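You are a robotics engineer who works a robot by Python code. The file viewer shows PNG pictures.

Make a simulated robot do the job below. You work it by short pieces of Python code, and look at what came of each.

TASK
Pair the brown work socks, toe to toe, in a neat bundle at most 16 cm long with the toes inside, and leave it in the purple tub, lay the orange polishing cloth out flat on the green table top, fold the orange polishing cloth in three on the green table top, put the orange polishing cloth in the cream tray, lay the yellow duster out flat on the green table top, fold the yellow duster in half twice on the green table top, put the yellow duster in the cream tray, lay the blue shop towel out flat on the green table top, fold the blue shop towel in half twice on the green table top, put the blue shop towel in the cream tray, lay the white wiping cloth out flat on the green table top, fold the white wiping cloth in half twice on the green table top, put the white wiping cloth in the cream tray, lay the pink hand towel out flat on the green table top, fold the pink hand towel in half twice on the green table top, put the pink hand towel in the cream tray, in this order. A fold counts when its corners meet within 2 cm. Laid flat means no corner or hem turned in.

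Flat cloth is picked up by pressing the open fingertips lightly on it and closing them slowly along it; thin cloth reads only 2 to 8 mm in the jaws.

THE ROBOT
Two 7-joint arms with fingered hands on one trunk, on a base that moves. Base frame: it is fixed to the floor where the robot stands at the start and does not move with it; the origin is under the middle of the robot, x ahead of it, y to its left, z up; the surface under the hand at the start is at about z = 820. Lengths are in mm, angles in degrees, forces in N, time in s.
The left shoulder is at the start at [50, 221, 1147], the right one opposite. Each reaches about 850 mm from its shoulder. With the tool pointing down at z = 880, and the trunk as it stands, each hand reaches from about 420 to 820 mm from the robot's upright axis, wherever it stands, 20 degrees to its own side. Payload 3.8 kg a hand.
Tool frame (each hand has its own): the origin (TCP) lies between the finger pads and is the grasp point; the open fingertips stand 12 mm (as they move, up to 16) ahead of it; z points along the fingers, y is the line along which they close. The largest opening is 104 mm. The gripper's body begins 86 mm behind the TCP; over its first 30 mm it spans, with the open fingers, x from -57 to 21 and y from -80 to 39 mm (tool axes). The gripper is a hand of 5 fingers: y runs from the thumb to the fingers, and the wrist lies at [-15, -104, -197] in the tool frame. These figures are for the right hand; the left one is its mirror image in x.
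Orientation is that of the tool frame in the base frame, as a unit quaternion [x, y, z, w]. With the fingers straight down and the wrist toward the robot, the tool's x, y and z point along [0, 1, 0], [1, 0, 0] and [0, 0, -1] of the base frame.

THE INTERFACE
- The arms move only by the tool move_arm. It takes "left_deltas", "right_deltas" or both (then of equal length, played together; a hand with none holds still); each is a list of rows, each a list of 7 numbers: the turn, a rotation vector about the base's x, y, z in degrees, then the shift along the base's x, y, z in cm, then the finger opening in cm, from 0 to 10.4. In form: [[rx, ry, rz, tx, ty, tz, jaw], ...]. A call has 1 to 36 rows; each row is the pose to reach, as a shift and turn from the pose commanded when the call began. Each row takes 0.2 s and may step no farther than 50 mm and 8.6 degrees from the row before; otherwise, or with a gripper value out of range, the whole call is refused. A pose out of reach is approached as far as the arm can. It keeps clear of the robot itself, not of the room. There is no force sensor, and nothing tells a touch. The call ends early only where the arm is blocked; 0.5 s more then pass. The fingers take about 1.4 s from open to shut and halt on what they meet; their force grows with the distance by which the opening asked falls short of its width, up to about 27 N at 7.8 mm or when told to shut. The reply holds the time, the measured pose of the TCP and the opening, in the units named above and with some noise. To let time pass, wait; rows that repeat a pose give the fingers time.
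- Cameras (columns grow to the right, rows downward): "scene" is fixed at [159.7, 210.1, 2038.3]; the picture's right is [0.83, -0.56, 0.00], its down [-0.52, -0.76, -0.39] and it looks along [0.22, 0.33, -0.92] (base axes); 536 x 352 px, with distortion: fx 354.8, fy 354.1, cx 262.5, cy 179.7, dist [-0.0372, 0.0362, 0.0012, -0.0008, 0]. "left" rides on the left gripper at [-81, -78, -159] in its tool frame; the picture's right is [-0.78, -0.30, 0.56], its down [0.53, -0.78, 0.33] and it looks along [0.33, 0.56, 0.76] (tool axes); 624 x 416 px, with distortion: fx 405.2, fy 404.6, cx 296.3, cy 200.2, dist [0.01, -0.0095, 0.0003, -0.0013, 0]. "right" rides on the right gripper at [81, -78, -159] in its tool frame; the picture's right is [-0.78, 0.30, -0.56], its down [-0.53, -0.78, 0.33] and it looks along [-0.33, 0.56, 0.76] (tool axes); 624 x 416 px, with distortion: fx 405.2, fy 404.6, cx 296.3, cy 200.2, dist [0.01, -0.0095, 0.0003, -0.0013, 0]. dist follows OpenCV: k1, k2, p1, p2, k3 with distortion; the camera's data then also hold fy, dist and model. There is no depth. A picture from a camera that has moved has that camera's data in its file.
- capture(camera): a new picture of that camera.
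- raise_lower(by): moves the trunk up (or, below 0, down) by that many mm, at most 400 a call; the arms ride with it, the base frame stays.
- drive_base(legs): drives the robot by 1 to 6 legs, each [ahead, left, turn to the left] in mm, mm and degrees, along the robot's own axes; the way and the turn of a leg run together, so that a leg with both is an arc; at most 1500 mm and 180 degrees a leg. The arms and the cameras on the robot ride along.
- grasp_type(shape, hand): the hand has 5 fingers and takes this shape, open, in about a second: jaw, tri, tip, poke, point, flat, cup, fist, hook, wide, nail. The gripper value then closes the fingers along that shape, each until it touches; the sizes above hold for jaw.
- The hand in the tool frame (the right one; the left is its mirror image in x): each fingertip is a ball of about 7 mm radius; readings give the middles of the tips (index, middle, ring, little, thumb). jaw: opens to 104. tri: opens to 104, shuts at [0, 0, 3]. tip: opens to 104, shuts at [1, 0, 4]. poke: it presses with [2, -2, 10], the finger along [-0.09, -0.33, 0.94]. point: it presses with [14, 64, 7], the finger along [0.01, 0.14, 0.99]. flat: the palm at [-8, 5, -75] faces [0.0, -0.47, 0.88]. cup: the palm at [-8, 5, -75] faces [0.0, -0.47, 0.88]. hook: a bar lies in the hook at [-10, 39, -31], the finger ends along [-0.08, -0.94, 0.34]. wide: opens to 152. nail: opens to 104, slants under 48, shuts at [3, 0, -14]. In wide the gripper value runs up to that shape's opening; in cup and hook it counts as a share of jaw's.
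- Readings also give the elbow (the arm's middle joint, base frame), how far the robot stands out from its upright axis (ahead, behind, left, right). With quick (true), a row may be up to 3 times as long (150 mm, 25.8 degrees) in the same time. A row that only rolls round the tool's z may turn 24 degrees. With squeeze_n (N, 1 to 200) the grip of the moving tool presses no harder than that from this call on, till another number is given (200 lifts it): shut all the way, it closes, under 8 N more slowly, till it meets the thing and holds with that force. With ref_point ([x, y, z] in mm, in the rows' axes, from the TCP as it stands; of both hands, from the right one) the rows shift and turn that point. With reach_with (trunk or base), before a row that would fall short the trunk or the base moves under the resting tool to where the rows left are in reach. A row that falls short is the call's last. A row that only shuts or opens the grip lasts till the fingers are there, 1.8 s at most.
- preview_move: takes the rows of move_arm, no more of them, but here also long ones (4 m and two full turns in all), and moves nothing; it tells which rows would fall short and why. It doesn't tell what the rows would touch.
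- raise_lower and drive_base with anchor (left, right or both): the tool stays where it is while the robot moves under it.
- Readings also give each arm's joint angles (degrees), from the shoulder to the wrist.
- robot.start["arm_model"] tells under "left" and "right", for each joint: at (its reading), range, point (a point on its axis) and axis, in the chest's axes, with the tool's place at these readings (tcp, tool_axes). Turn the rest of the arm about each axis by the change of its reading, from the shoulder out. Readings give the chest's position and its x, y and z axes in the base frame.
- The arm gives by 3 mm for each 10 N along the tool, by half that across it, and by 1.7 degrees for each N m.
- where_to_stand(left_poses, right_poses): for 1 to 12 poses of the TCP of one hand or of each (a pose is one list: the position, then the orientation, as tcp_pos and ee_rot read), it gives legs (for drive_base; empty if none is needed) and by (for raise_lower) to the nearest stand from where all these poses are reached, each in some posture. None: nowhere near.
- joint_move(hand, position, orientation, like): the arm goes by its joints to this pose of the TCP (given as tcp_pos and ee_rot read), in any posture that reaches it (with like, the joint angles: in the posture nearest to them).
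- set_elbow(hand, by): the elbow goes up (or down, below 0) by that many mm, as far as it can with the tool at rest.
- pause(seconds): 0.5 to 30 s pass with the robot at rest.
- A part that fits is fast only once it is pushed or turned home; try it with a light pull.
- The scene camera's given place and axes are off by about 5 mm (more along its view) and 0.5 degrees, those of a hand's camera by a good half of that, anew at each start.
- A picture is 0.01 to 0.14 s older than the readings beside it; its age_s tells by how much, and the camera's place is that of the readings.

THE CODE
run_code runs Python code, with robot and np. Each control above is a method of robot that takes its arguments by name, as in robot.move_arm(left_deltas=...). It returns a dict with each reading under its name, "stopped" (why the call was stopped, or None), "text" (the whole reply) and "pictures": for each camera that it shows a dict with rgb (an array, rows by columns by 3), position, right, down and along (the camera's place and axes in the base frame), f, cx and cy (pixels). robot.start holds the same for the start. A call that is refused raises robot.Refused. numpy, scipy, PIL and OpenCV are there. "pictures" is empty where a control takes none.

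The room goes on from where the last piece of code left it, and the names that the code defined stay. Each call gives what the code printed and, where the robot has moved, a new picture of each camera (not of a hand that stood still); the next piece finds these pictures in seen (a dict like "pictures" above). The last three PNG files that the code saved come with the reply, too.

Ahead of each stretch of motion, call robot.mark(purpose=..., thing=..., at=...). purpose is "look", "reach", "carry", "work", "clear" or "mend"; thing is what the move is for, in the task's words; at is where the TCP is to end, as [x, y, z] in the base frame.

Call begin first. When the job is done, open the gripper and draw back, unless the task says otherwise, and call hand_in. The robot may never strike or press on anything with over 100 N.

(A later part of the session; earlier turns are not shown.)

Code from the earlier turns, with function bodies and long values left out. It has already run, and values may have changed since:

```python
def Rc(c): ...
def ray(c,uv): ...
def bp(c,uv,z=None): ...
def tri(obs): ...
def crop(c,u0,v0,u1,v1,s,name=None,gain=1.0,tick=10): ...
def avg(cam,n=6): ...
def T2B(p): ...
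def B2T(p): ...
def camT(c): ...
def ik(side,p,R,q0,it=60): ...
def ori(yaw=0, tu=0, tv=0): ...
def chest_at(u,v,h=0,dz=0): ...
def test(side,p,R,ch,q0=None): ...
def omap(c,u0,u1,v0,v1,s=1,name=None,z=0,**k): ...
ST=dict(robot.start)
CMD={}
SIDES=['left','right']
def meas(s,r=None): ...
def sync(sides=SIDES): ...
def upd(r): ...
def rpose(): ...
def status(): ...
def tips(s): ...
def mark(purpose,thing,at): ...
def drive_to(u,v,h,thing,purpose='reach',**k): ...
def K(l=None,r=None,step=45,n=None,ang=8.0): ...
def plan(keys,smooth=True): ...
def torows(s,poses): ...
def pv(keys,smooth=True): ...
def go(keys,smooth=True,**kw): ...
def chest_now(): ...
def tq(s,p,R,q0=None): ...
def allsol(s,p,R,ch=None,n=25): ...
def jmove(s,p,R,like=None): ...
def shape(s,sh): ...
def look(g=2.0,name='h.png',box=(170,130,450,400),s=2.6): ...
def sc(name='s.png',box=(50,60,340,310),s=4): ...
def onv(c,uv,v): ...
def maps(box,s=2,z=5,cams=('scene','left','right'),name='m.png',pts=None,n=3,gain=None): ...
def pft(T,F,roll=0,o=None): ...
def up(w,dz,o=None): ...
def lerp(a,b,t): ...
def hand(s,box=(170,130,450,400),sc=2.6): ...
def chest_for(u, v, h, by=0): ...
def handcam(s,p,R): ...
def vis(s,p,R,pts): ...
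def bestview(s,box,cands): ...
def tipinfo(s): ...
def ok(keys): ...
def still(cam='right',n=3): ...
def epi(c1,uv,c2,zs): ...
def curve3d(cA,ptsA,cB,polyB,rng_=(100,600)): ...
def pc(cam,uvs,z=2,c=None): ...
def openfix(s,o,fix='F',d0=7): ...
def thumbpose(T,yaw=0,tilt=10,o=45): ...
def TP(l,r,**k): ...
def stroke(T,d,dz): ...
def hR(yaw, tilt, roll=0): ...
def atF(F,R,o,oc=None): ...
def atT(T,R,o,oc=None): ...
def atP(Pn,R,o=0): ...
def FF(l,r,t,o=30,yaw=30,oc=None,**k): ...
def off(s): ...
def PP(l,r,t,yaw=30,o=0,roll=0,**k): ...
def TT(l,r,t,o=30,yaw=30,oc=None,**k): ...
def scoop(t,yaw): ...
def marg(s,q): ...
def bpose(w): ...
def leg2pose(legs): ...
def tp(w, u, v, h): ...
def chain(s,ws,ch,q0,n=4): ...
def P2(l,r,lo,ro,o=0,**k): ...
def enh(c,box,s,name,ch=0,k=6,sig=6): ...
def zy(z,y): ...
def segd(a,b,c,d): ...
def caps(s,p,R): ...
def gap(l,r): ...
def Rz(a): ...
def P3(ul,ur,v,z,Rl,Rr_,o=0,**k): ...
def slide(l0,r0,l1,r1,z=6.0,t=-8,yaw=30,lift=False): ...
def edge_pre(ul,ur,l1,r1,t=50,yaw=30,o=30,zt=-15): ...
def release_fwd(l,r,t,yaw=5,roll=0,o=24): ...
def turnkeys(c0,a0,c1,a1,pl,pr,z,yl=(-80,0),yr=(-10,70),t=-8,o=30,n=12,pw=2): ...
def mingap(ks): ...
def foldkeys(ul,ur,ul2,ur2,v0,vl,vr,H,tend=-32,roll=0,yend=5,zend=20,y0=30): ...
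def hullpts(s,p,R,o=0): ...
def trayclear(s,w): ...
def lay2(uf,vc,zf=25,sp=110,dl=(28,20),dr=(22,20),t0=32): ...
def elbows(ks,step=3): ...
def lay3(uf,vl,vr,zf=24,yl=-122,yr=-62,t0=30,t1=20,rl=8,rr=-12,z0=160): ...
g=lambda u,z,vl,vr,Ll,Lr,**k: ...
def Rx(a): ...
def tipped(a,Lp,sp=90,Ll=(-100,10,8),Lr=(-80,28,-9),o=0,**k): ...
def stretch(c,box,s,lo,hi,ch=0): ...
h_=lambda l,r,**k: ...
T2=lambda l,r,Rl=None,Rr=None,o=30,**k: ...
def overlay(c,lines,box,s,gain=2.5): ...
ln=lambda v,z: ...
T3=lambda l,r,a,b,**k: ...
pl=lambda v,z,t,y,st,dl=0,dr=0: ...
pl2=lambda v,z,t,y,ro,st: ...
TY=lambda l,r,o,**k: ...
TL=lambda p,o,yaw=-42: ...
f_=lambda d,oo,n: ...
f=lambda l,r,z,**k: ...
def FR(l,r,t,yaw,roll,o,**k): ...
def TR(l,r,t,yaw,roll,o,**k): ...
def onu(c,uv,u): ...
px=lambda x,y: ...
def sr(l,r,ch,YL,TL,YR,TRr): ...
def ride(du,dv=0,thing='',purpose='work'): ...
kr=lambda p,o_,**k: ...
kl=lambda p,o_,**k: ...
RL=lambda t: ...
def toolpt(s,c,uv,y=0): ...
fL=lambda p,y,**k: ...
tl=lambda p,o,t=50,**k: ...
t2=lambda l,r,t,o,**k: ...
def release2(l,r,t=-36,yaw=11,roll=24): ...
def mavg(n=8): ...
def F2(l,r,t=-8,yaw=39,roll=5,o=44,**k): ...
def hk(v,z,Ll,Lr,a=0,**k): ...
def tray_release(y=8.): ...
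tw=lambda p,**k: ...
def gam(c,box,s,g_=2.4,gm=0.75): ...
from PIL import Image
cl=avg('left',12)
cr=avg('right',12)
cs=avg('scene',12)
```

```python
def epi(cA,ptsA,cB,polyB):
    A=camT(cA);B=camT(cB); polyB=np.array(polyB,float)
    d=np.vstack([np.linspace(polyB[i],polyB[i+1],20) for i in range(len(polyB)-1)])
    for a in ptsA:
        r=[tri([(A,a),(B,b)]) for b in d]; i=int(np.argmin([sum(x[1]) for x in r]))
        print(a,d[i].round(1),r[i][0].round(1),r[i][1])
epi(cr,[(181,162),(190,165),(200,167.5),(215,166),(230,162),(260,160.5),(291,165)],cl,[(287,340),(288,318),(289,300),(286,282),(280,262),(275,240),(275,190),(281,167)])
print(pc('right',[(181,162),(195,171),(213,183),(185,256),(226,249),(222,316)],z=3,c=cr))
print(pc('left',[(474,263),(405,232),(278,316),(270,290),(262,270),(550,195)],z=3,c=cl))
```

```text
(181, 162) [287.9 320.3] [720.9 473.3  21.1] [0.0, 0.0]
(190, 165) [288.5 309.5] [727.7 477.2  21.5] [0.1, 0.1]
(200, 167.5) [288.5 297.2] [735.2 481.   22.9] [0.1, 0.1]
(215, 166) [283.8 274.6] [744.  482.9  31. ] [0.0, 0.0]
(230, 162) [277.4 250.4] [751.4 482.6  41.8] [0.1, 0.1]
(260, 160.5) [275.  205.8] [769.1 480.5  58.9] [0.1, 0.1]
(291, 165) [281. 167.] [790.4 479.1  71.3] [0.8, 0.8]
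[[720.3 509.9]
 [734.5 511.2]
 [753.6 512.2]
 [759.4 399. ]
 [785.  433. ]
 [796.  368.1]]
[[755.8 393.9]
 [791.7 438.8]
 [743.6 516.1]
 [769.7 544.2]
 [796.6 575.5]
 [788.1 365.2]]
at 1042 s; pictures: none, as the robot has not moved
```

```python
for yl in (-64,-70):
  for yr in (5,12,20):
    for orr in (10,30):
        l=atT((737,487,9.5),hR(yl,36),30); r=atT((772,394,7),hR(yr,32),orr)
        print(yl,yr,orr,gap(l,r),tq('left',l[0],l[1])[1:],tq('right',r[0],r[1])[1:])
```

```text
-64 5 10 [(55, 'palm', 'palm'), (66, 'thumb', 'thumb'), (68, 'thumb', 'palm')] (np.float64(0.0), np.float64(0.0), array([442., 115., 145.])) (np.float64(0.0), np.float64(0.0), array([896., -98., 189.]))
-64 5 30 [(47, 'palm', 'palm'), (58, 'thumb', 'thumb'), (62, 'cam', 'cam')] (np.float64(0.0), np.float64(0.0), array([442., 115., 145.])) (np.float64(0.0), np.float64(0.0), array([890., -91., 196.]))
-64 12 10 [(54, 'palm', 'palm'), (66, 'thumb', 'thumb'), (68, 'thumb', 'palm')] (np.float64(0.0), np.float64(0.0), array([442., 115., 145.])) (np.float64(0.0), np.float64(0.0), array([906., -92., 210.]))
-64 12 30 [(46, 'palm', 'palm'), (58, 'thumb', 'thumb'), (62, 'thumb', 'palm')] (np.float64(0.0), np.float64(0.0), array([442., 115., 145.])) (np.float64(0.0), np.float64(0.0), array([898., -84., 217.]))
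-64 20 10 [(53, 'palm', 'palm'), (66, 'thumb', 'palm'), (66, 'thumb', 'thumb')] (np.float64(0.0), np.float64(0.0), array([442., 115., 145.])) (np.float64(0.0), np.float64(0.0), array([904., -74., 253.]))
-64 20 30 [(44, 'palm', 'palm'), (57, 'thumb', 'thumb'), (61, 'thumb', 'palm')] (np.float64(0.0), np.float64(0.0), array([442., 115., 145.])) (np.float64(0.0), np.float64(0.0), array([893., -68., 257.]))
-70 5 10 [(56, 'palm', 'palm'), (66, 'thumb', 'thumb'), (70, 'thumb', 'palm')] (np.float64(0.0), np.float64(0.0), array([453., 129., 167.])) (np.float64(0.0), np.float64(0.0), array([896., -98., 189.]))
-70 5 30 [(49, 'palm', 'palm'), (58, 'thumb', 'thumb'), (65, 'thumb', 'palm')] (np.float64(0.0), np.float64(0.0), array([453., 129., 167.])) (np.float64(0.0), np.float64(0.0), array([890., -91., 196.]))
-70 12 10 [(55, 'palm', 'palm'), (66, 'thumb', 'thumb'), (69, 'thumb', 'palm')] (np.float64(0.0), np.float64(0.0), array([453., 129., 167.])) (np.float64(0.0), np.float64(0.0), array([906., -92., 210.]))
-70 12 30 [(47, 'palm', 'palm'), (58, 'thumb', 'thumb'), (64, 'thumb', 'palm')] (np.float64(0.0), np.float64(0.0), array([453., 129., 167.])) (np.float64(0.0), np.float64(0.0), array([898., -84., 217.]))
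-70 20 10 [(54, 'palm', 'palm'), (66, 'thumb', 'thumb'), (68, 'thumb', 'palm')] (np.float64(0.0), np.float64(0.0), array([453., 129., 167.])) (np.float64(0.0), np.float64(0.0), array([904., -74., 253.]))
-70 20 30 [(45, 'palm', 'palm'), (58, 'thumb', 'thumb'), (63, 'thumb', 'palm')] (np.float64(0.0), np.float64(0.0), array([453., 129., 167.])) (np.float64(0.0), np.float64(0.0), array([893., -68., 257.]))
at 1042 s; pictures: none, as the robot has not moved
```

```python
Rl=hR(-64,36); Rr=hR(15,32)
ks=[K(l=atT((715,464,38),Rl,32),r=atT((785,350,52),hR(9,32),26),n=2),
    K(l=atT((727,490,38),Rl,28),r=atT((772,386,34),Rr,22),n=2),
    K(l=atT((735,491,22),Rl,24),r=atT((772,393,18),Rr,20),n=2),
    K(l=atT((737,487,9.3),Rl,24),r=atT((772,394,7),Rr,20),n=3)]
print(mingap(ks),elbows(ks)); assert ok(ks)
mark('reach','pink hand towel',ks[-1]['left'][0])
go(ks,squeeze_n=8); tipinfo('left');tipinfo('right')
cl=avg('left',4); cr=avg('right',4)
Image.fromarray(gam(cl,(200,60,600,400),3,1.9,0.8)).save('l.png')
Image.fromarray(gam(cr,(100,100,420,400),3,2.2,0.8)).save('r.png')
```

```text
((50, 'palm', 'palm'), 8) {'left': [118, 146, 147, 143], 'right': [197, 223, 214, 205]}
left open 23.7 err [-1.9  0.3 -0.7] tool [[-0.6, 19.3, 4.3], [-0.2, -18.1, 2.9]] F,T [[764.0, 500.7, 30.0], [735.9, 487.5, 9.1]]
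right open 19.4 err [-0.1 -1.   1.1] tool [[0.7, 10.8, 2.1], [0.0, -12.5, 0.9]] F,T [[765.2, 415.2, 23.5], [771.1, 395.6, 12.3]]
at 1044 s; pictures: scene, right, left, l.png, r.png
```

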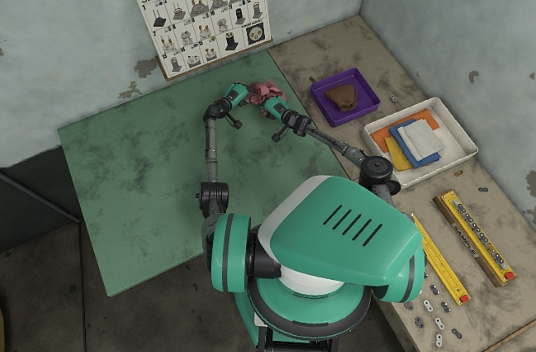

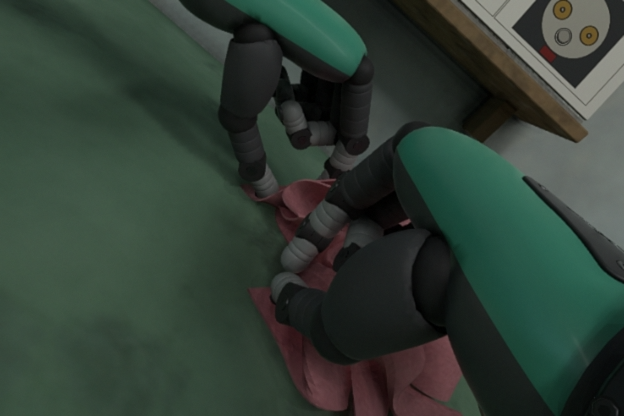

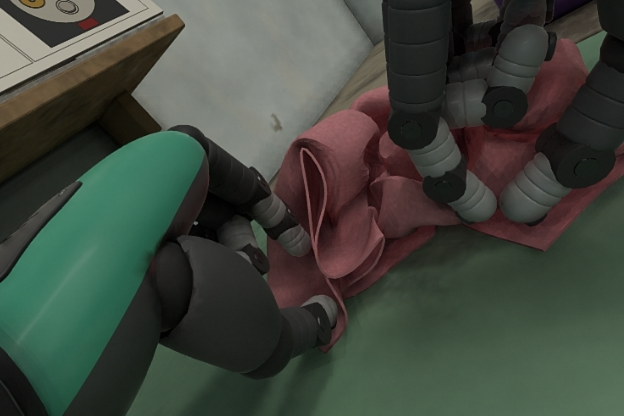

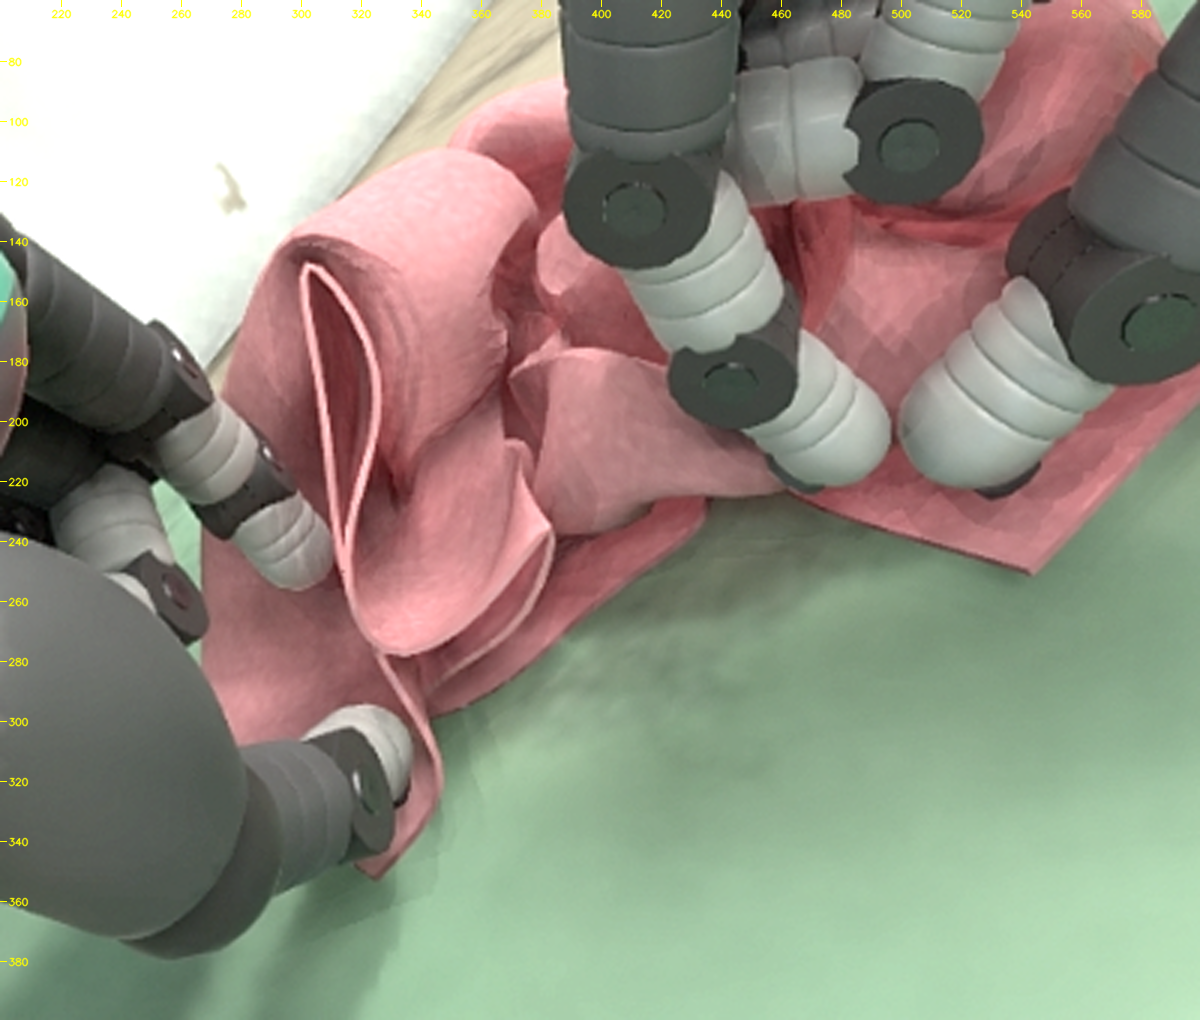

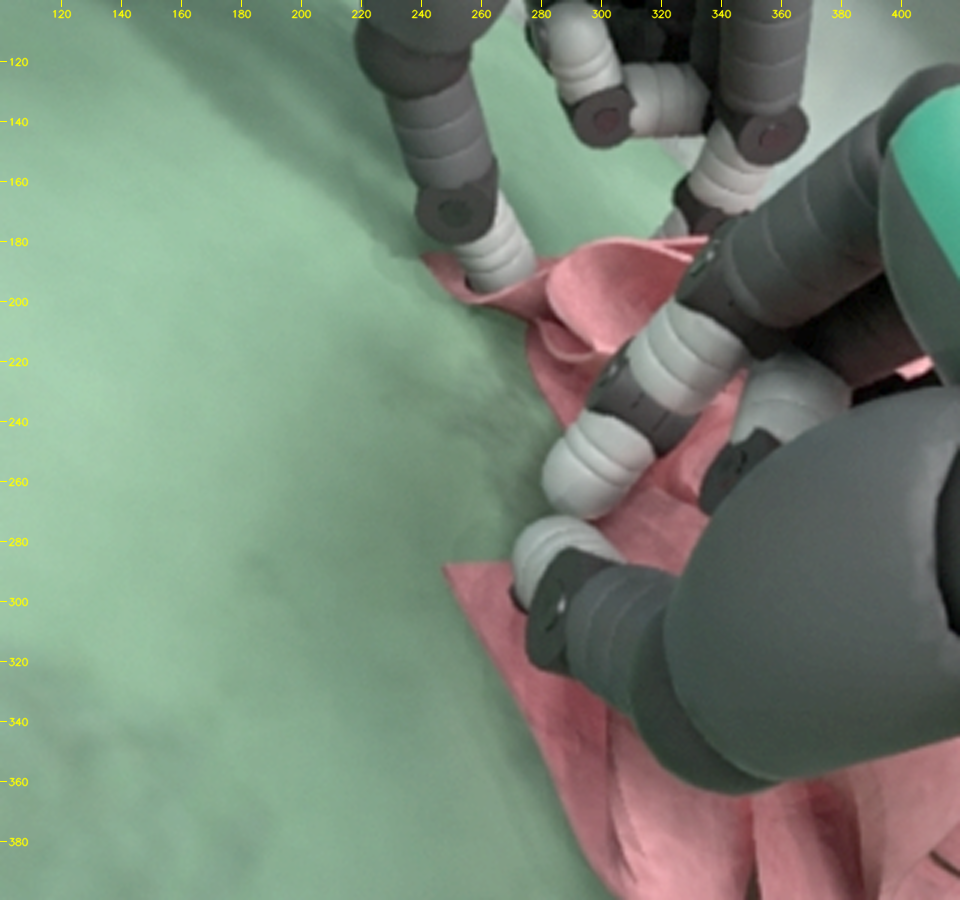

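```python
r=robot.capture(camera='right'); print(list(r.keys())); upd(r); tipinfo('left');tipinfo('right'); status()
```

```text
['stopped', 'text', 'taken', 'pictures']
left open 23.7 err [-1.9  0.3 -0.7] tool [[-0.6, 19.3, 4.3], [-0.2, -18.1, 2.9]] F,T [[764.0, 500.7, 30.0], [735.9, 487.5, 9.1]]
right open 19.4 err [-0.1 -1.   1.1] tool [[0.7, 10.8, 2.1], [0.0, -12.5, 0.9]] F,T [[765.2, 415.2, 23.5], [771.1, 395.6, 12.3]]
t 1044.1 robot uvh [ 571.1 -264.3  -30. ] chest [ 575. -255.  334.] pitch 8.0 out [776.0, 371.0, 412.0, 341.0]
left [747.4 493.3  22.1] err [-1.9  0.3 -0.7] 0.1 open 23.7 tip q [ 51.  16.  -5.  48.  80. -44. -70.] elb [439. 111. 145.]
right [768.5 405.5  19.6] err [-0.1 -1.   1.1] 0.3 open 19.4 tip q [ 80.   1. -97.  48.  37.  -6.  46.] elb [907. -80. 233.]
at 1044 s; pictures: none, as the robot has not moved
```

```python
upd(robot.pause(seconds=0.5)); tipinfo('left');tipinfo('right'); print(ST['right_fingertips'])
cl=avg('left',4); Image.fromarray(gam(cl,(400,100,624,300),4,1.9,0.8)).save('l.png')
```

```text
left open 23.2 err [-1.3 -0.1 -0.4] tool [[-0.6, 19.3, 4.3], [-0.2, -18.1, 2.9]] F,T [[764.6, 500.2, 30.3], [736.5, 487.1, 9.4]]
right open 14.5 err [-0.2 -0.3  0. ] tool [[0.2, 13.2, 4.0], [0.1, -14.3, 4.0]] F,T [[764.8, 419.0, 22.1], [770.9, 396.4, 7.6]]
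[[0.2, 13.2, 4.0], [-8.7, -3.5, -49.1], [-24.8, -7.3, -57.4], [-36.6, -8.4, -63.0], [0.1, -14.3, 4.0]]
at 1045 s; pictures: scene, l.png
```

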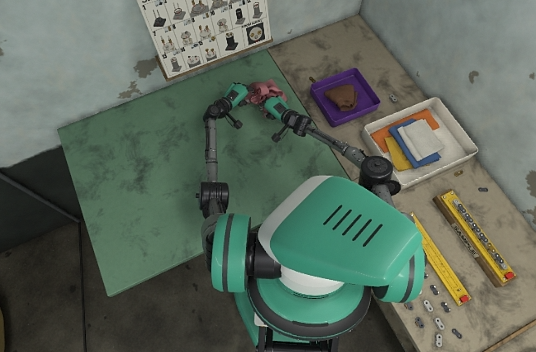

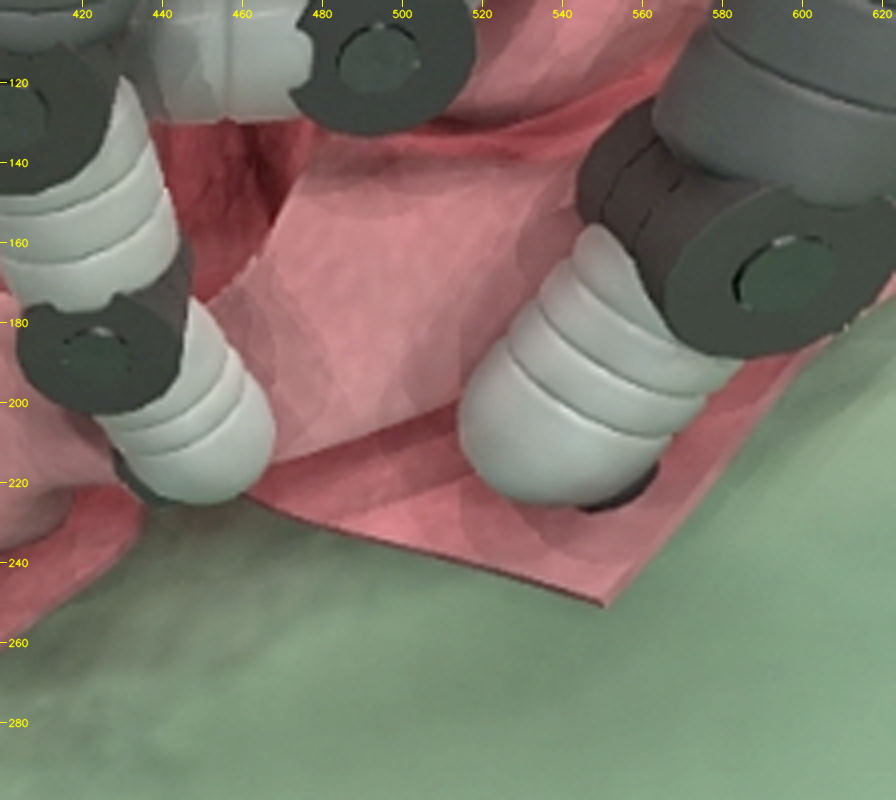

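```python
ks=[K(l=atT((735,487,7.3),Rl,24),r=atT((772,393,6.8),Rr,20),n=1),
    K(l=atT((690,470,7.3),hR(-60,36),24),r=atT((762,355,6.8),hR(12,32),20),step=22),
    K(l=atT((570,405,7.3),hR(-52,34),24),r=atT((728,270,6.8),hR(5,32),20),step=30),
    K(l=atT((455,320,7.3),hR(-45,32),24),r=atT((685,195,6.8),hR(0,32),20),step=30)]
print(mingap(ks),elbows(ks)); assert ok(ks)
mark('work','pink hand towel',ks[-1]['left'][0])
go(ks); tipinfo('left');tipinfo('right'); status()
cs=avg('scene',4); omap(cs,380,930,120,620,2,name='s.png',z=10,gain=1.4)
```

```text
((52, 'palm', 'palm'), 0) {'left': [143, 111, 90, 86, 85, 78], 'right': [228, 161, 120, 94, 76, 70]}
left open 26.1 err [-1.3 -0.2  2.7] tool [[0.3, 19.8, 3.7], [-0.1, -20.8, 1.7]] F,T [[477.0, 343.5, 29.9], [452.2, 318.2, 10.0]]
right open 18.6 err [ 0.6 -0.5  3.4] tool [[0.4, 16.7, 4.4], [-0.5, -18.0, 3.6]] F,T [[685.2, 223.9, 26.9], [686.1, 194.1, 9.0]]
t 1048.2 robot uvh [ 571.1 -264.3  -30. ] chest [ 574. -256.  334.] pitch 7.9 out [497.0, 371.0, 511.0, 348.0]
left [464.  330.1  22.5] err [-1.3 -0.2  2.7] 0.6 open 26.1 tip q [-19.  29.  30. 116.  76. -40. -41.] elb [ 227. -109.   93.]
right [685.6 207.4  21.7] err [ 0.6 -0.5  3.4] 0.4 open 18.6 tip q [ 43.  19. -73. 110. -17. -56.  61.] elb [ 928. -220.   99.]
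at 1048 s; pictures: scene, right, left, s.png
```

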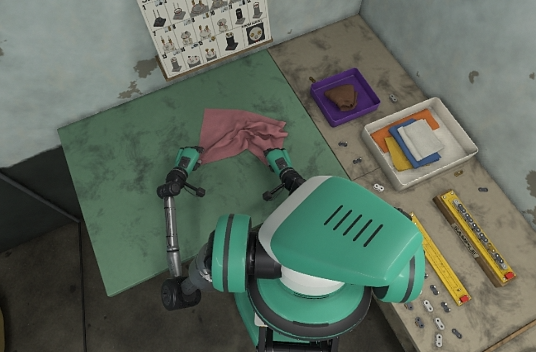

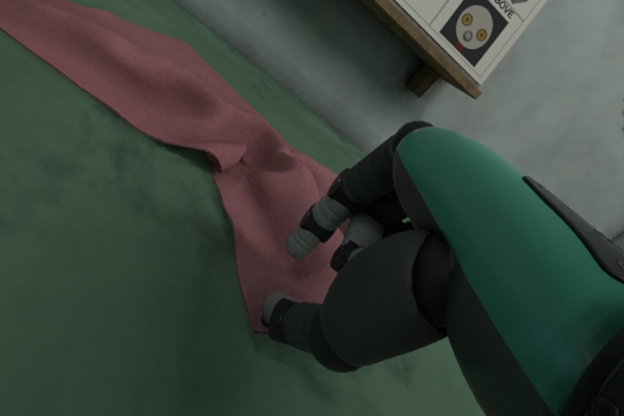

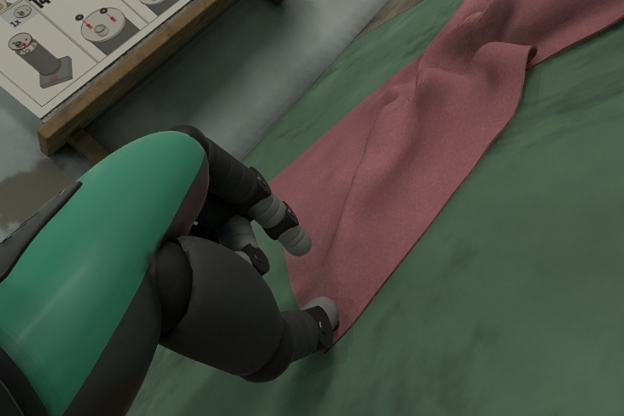

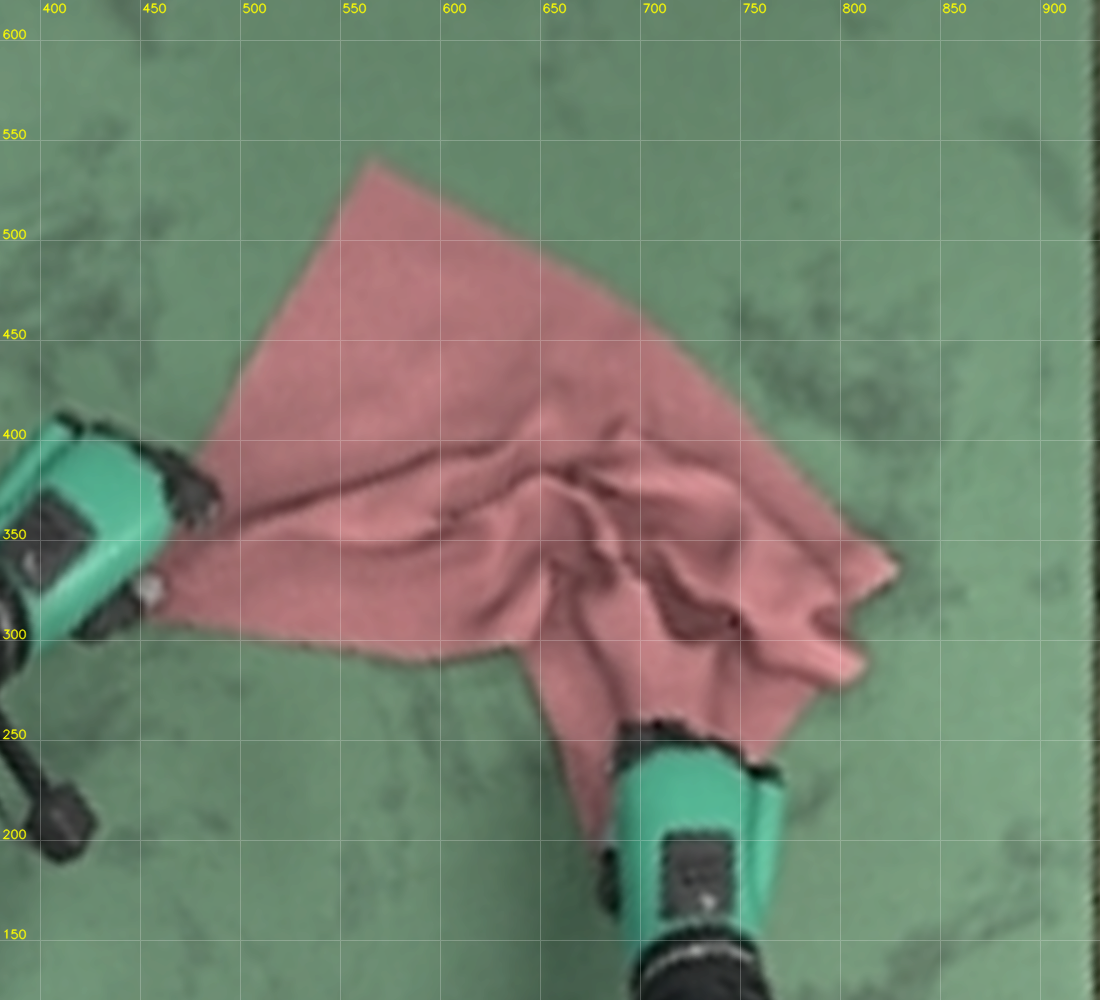

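```python
for st in [(571,-264,-30,80),(490,-283,-15,80),(420,-302,0,80),(400,-302,0,80),(400,-302,0,40)]:
    ch=chest_for(*st)
    print(st,[test(s,CMD[s][0],CMD[s][1],ch,ST[s+'_joint angles']) for s in SIDES])
```

```text
(571, -264, -30, 80) [(array([-15.,  22.,  24., 101.,  80., -39., -59.]), np.float64(0.0), np.float64(0.0), array([ 261., -120.,  148.])), (array([ 32.,  15., -71.,  94., -28., -43.,  67.]), np.float64(0.0), np.float64(0.0), array([ 892., -251.,  159.]))]
(490, -283, -15, 80) [(array([ 13.,  23., -11.,  87.,  65., -31., -45.]), np.float64(0.0), np.float64(0.0), array([ 198., -102.,  147.])), (array([ 27.,  38., -60., 103., -26., -41.,  75.]), np.float64(0.0), np.float64(0.0), array([ 892., -246.,  190.]))]
(420, -302, 0, 80) [(array([ 38.,   7., -37.,  60.,  69., -24., -48.]), np.float64(0.0), np.float64(0.0), array([180., -90., 182.])), (array([ 15.,  62., -49., 110., -31., -40.,  96.]), np.float64(0.0), np.float64(0.0), array([ 887., -224.,  258.]))]
(400, -302, 0, 80) [(array([ 40.,   6., -40.,  58.,  68., -22., -45.]), np.float64(0.0), np.float64(0.0), array([169., -84., 187.])), (array([ 14.,  64., -48., 109., -32., -37.,  98.]), np.float64(0.0), np.float64(0.0), array([ 874., -229.,  267.]))]
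(400, -302, 0, 40) [(array([ 40.,   8., -39.,  70.,  53., -27., -29.]), np.float64(0.0), np.float64(0.0), array([155., -82., 139.])), (array([ 17.,  71., -47., 117., -26., -41.,  97.]), np.float64(0.0), np.float64(0.0), array([ 890., -221.,  259.]))]
at 1048 s; pictures: none, as the robot has not moved
```

```python
C0={s:list(CMD[s]) for s in SIDES}
mark('work','pink hand towel',CMD['right'][0])
upd(robot.raise_lower(by=80,anchor='both')); tipinfo('left');tipinfo('right')
r=drive_to(400,-302,0,'pink hand towel','work',anchor='both')
print(r['text'][:300]); status(); tipinfo('left');tipinfo('right')
cs=avg('scene',4); omap(cs,380,930,120,620,2,name='s.png',z=10,gain=1.4)
cl=avg('left',4); cr=avg('right',4)
Image.fromarray(np.hstack([gam(cl,(220,220,420,400),3,1.9,0.8),gam(cr,(180,220,380,400),3,2.2,0.8)])).save('l.png')
```

```text
left open 25.4 err [-1.6 -1.   2.8] tool [[0.3, 19.8, 3.7], [0.1, -19.4, 2.9]] F,T [[476.8, 342.7, 30.0], [453.0, 318.9, 9.9]]
right open 19.0 err [ 0.5 -0.5  3. ] tool [[0.4, 16.7, 4.4], [-0.5, -18.0, 3.6]] F,T [[685.1, 223.9, 26.4], [686.0, 194.0, 8.7]]
t: 1055.4
left_tcp_pos: [302.3, 837.8, 842.8]
left_ee_rot: [0.426, 0.862, 0.247, 0.122]
left_opening: 23.6
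left_shape: tip
left_fingertips: [[0.3, 19.8, 3.7], [9.3, -3.9, -47.1], [25.1, -6.9, -55.4], [36.2, -7.9, -62.5], [0.1, -19.4, 2.9]]
left_joint angles: [34.0, -4.0, -21.5, 57.6, 57.8, -30.3, -5
t 1055.4 robot uvh [ 400.  -299.7    0. ] chest [ 399. -317.  417.] pitch 3.4 out [669.0, 372.0, 339.0, 553.0]
left [463.7 329.2  22.8] err [0. 0. 0.] 0.0 open 23.6 tip q [ 34.  -4. -22.  58.  58. -30. -55.] elb [ 208. -104.  180.]
right [686.  207.   20.9] err [0. 0. 0.] 0.0 open 21.7 tip q [ 19.  66. -55. 108. -34. -39. 103.] elb [ 877. -218.  284.]
left open 23.6 err [0. 0. 0.] tool [[0.3, 19.8, 3.7], [0.1, -19.4, 2.9]] F,T [[476.7, 342.7, 30.1], [453.1, 318.7, 10.1]]
right open 21.7 err [0. 0. 0.] tool [[0.4, 16.7, 4.4], [0.3, -18.6, 2.1]] F,T [[685.6, 223.5, 26.1], [685.7, 192.4, 9.2]]
at 1055 s; pictures: scene, s.png, l.png
```

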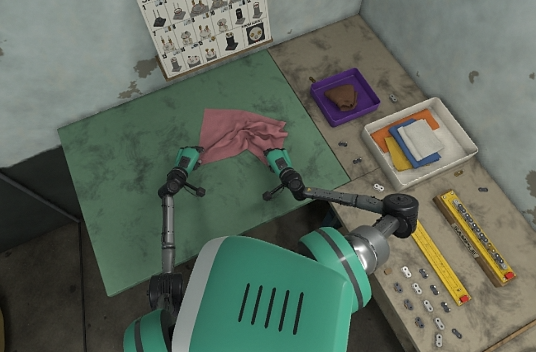

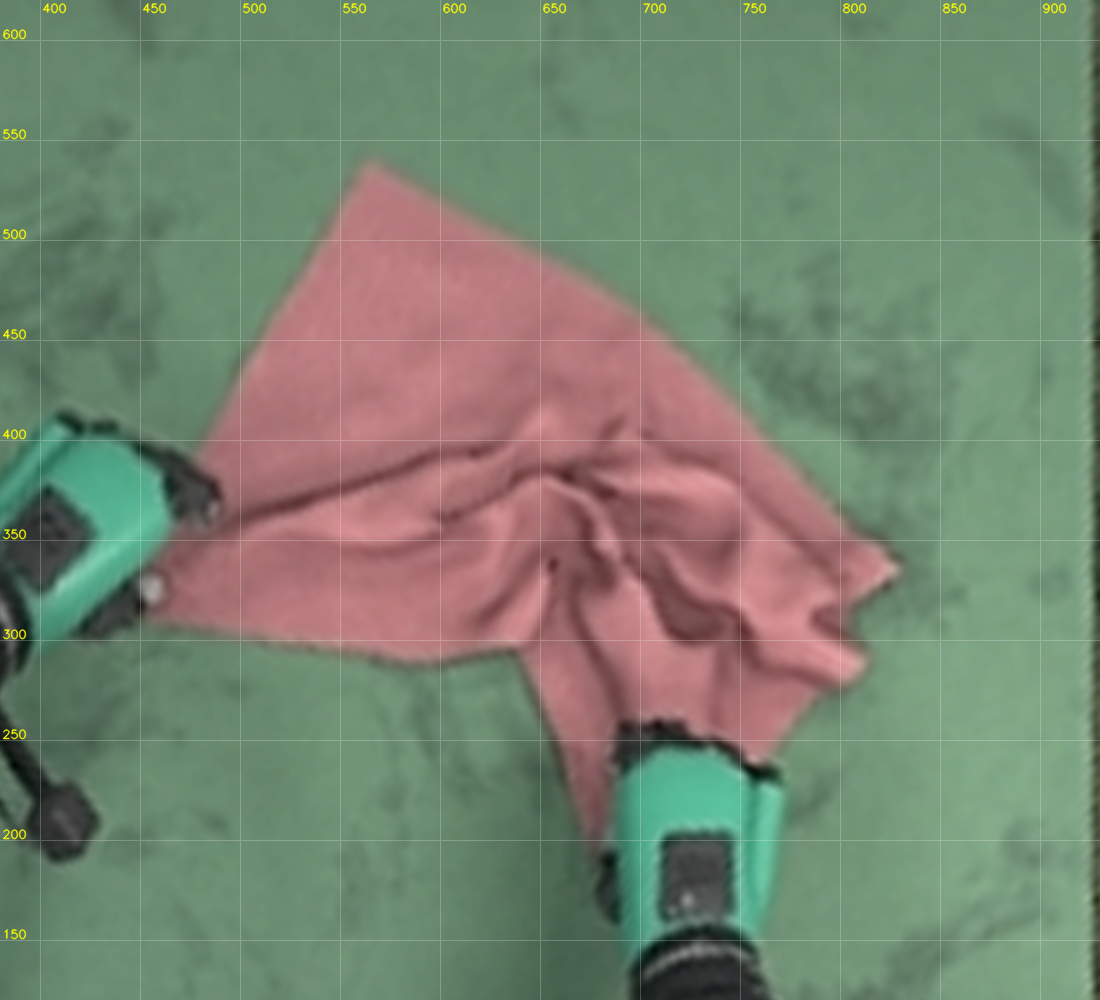

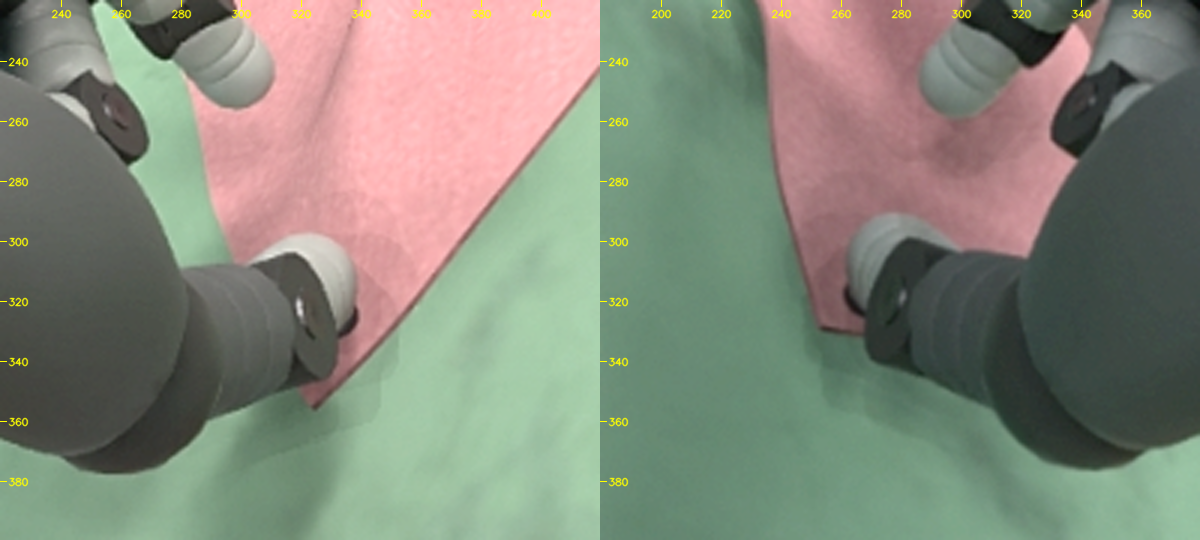

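```python
print(pc('left',[(324,355)],z=2,c=cl),pc('right',[(253,329)],z=2,c=cr))
for s in SIDES: CMD[s]=list(C0[s])
def T4(l,r,yl,yr,t=32,**k): return K(l=atT((*l,7.0),hR(yl,t),24),r=atT((*r,6.6),hR(yr,t),20),**k)
ks=[T4((425,305),(688,178),-43,2,step=18),
    T4((345,235),(645,140),-37,12,step=28),
    T4((270,160),(585,112),-32,22,step=28),
    T4((242,100),(558,96),-30,28,step=22)]
o=plan(ks); print([round(np.linalg.norm((a[0]+a[1]@[0,-19,2.9])-(b[0]+b[1]@[0,-17,2.9]))) for a,b in zip(o['left'],o['right'])])
print(mingap(ks),elbows(ks)); assert ok(ks)
mark('work','pink hand towel',ks[-1]['left'][0])
go(ks); tipinfo('left');tipinfo('right'); status()
cs=avg('scene',4); omap(cs,180,780,0,500,2,name='s.png',z=5,gain=1.4)
```

```text
[[439.7 312.5]] [[678.9 185. ]]
[277, 292, 303, 309, 312, 315, 317, 319, 319, 319, 318, 318, 317, 316]
((184, 'cam', 'cam'), 0) {'left': [184, 167, 157, 169, 189, 194], 'right': [274, 276, 267, 256, 252, 250]}
left open 24.4 err [1.5 1.5 3.5] tool [[0.3, 19.8, 3.7], [0.1, -19.4, 2.9]] F,T [[259.8, 130.5, 30.4], [243.3, 101.3, 10.2]]
right open 18.7 err [ 2.5 -0.1  3.2] tool [[0.4, 16.7, 4.4], [0.2, -16.8, 2.6]] F,T [[546.4, 121.6, 26.4], [560.3, 95.8, 10.2]]
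t 1058.7 robot uvh [ 400.1 -299.6    0. ] chest [ 399. -316.  415.] pitch 3.4 out [447.0, 372.0, 450.0, 558.0]
left [250.8 114.1  23. ] err [1.5 1.5 3.5] 0.3 open 24.4 tip q [-21.  33. -10. 120.  44. -19. -21.] elb [  25. -353.  175.]
right [554.5 107.2  21.3] err [ 2.5 -0.1  3.2] 0.3 open 18.7 tip q [ 12.  69. -58. 121. -49. -25. 102.] elb [ 883. -239.  291.]
at 1059 s; pictures: scene, right, left, s.png
```

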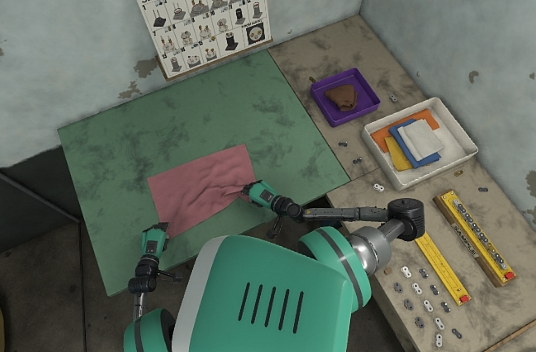

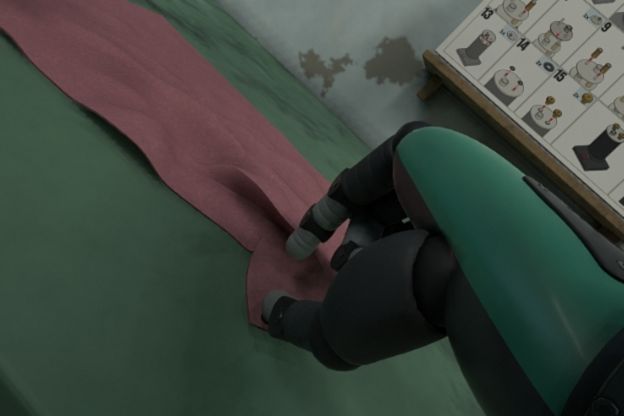

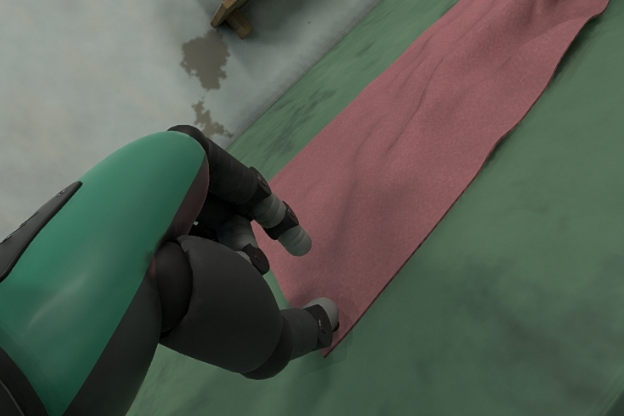

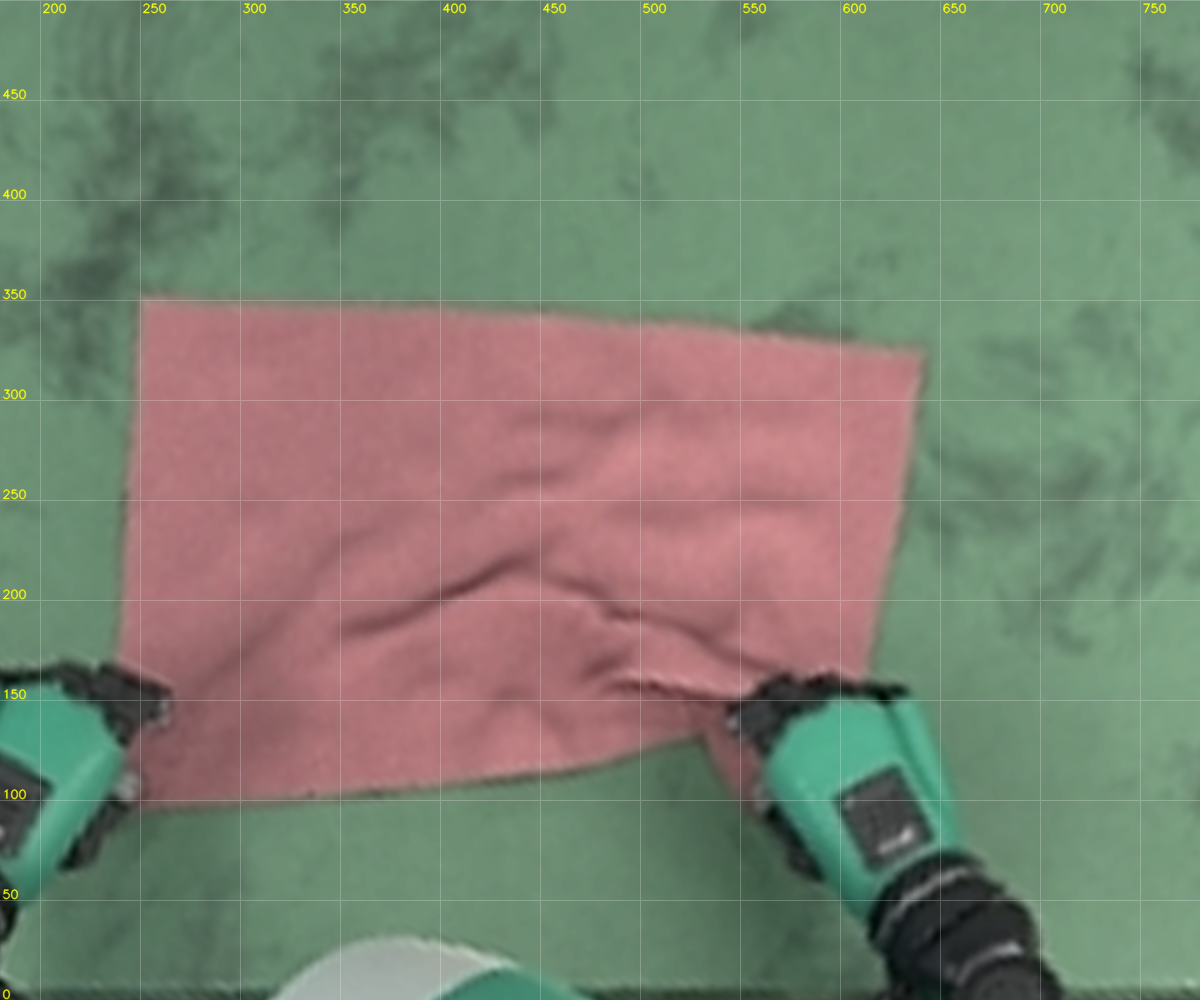

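```python
ks=[T4((236,88),(580,88),-30,36,step=12),
    T4((233,70),(599,70),-30,44,step=12),
    T4((235,38),(605,37),-30,44,step=14)]
print(mingap(ks),elbows(ks)); assert ok(ks)
mark('work','pink hand towel',ks[-1]['right'][0])
go(ks); tipinfo('left');tipinfo('right'); status()
cs=avg('scene',4); omap(cs,180,700,-20,380,2,name='s.png',z=3,gain=1.4)
```

```text
((286, 'cam', 'cam'), 0) {'left': [184, 197, 211, 218], 'right': [282, 258, 270, 278]}
left open 25.5 err [ 1.  -0.2  2.8] tool [[0.3, 19.8, 3.7], [0.1, -19.4, 2.9]] F,T [[252.4, 66.8, 29.7], [235.8, 37.6, 9.5]]
right open 19.8 err [0.9 1.4 2.2] tool [[0.4, 16.7, 4.4], [-0.2, -17.5, 3.4]] F,T [[585.3, 59.3, 25.6], [606.1, 38.5, 8.0]]
t 1060.9 robot uvh [ 400.1 -299.6    0. ] chest [ 400. -315.  416.] pitch 3.5 out [386.0, 372.0, 467.0, 577.0]
left [243.3  50.4  22.3] err [ 1.  -0.2  2.8] 0.2 open 25.5 tip q [-36.  36.  -5. 128.  44. -13. -22.] elb [   9. -406.  215.]
right [597.   47.7  20.3] err [0.9 1.4 2.2] 0.6 open 19.8 tip q [  15.   84.  -66.  120. -115.  -21.  167.] elb [ 907. -254.  362.]
at 1061 s; pictures: scene, right, left, s.png
```

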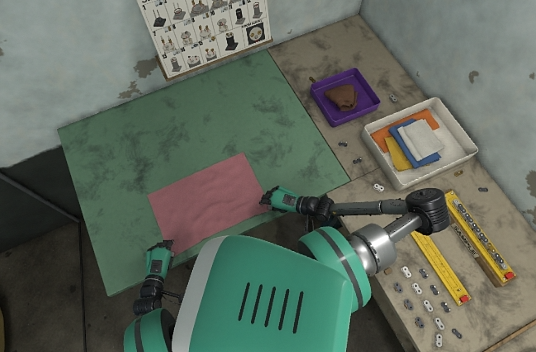

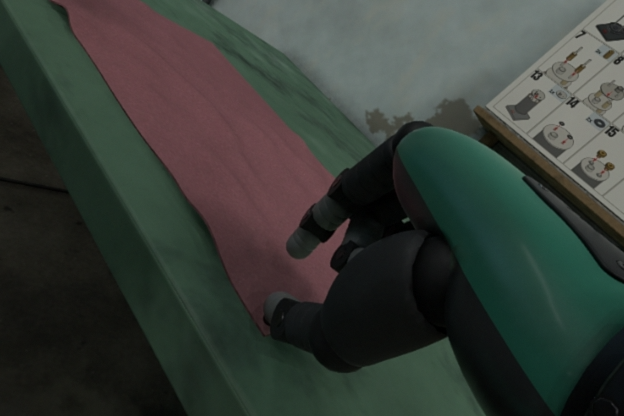

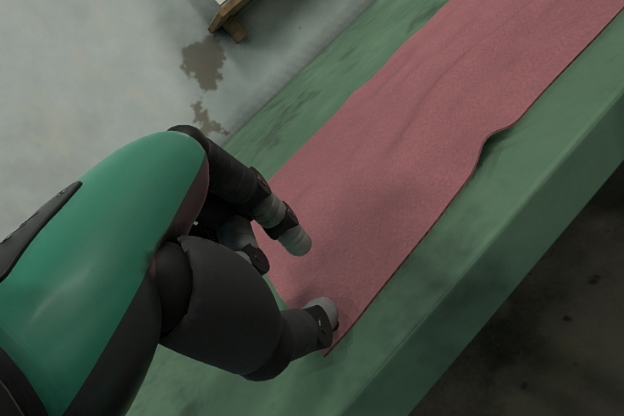

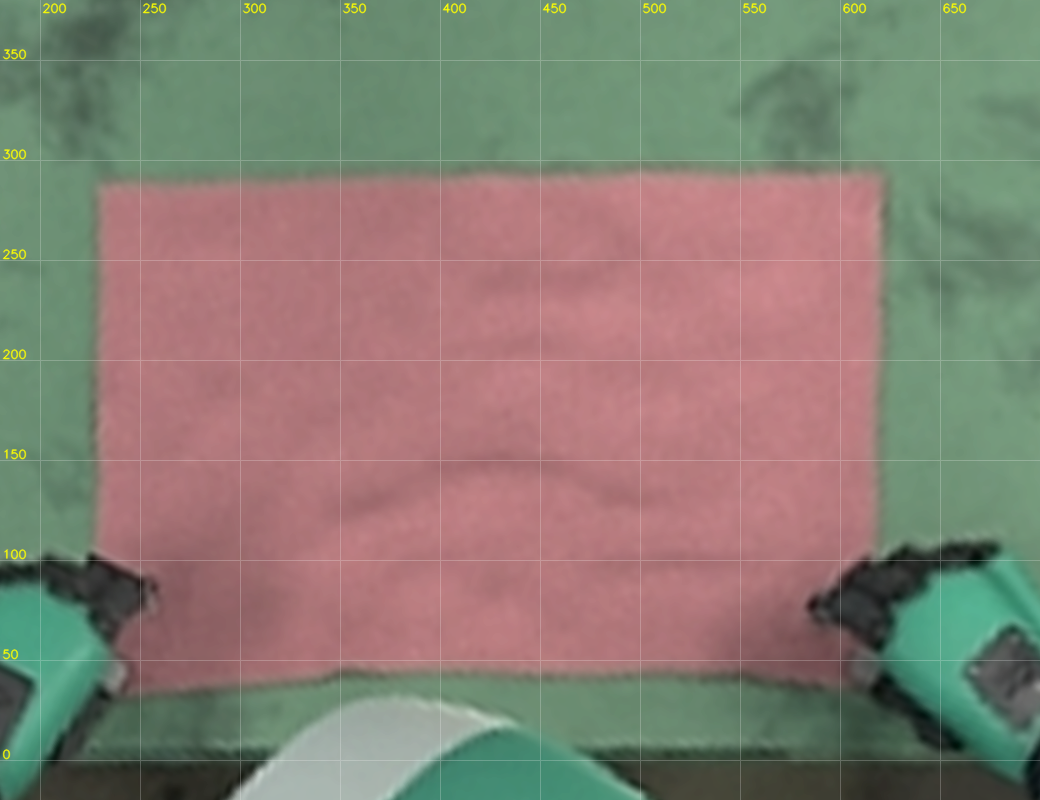

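```python
print([j['range'] for j in robot.start['arm_model']['right']['joints']] if 'joints' in robot.start['arm_model']['right'] else robot.start['arm_model']['right'].keys())
ks=[T4((231,36),(608,35),-30,44,n=2),T4((231,36),(608,35),-30,44,n=1),
    K(l=atT((233,38,26),hR(-30,28),27),r=atT((606,37,26),hR(41,28),24),n=2),
    FF((256,75,48),(590,75,48),10,o=30,yaw=30,n=3)]
print(elbows(ks)); assert ok(ks)
mark('work','pink hand towel',ks[0]['right'][0])
go(ks); status()
cs=avg('scene',4); omap(cs,180,700,-20,380,2,name='s.png',z=3,gain=1.4)
```

```text
dict_keys(['at', 'range', 'point', 'axis', 'slides', 'tcp', 'tool_axes'])
{'left': [218, 215, 181, 184], 'right': [364, 371, 379, 371]}
t 1063.3 robot uvh [ 400.1 -299.6    0. ] chest [ 399. -315.  415.] pitch 3.5 out [401.0, 372.0, 420.0, 579.0]
left [243.9  56.3  50.8] err [-0.9  0.7  2.7] 0.1 open 29.2 tip q [-21.  27.  -4. 136.  29. -59.  -8.] elb [  50. -357.  164.]
right [603.   55.6  51. ] err [ 1.8 -0.1  2.9] 0.5 open 28.8 tip q [ 27.  86. -63. 135.  15. -28.  56.] elb [ 911. -243.  377.]
at 1063 s; pictures: scene, right, left, s.png
```

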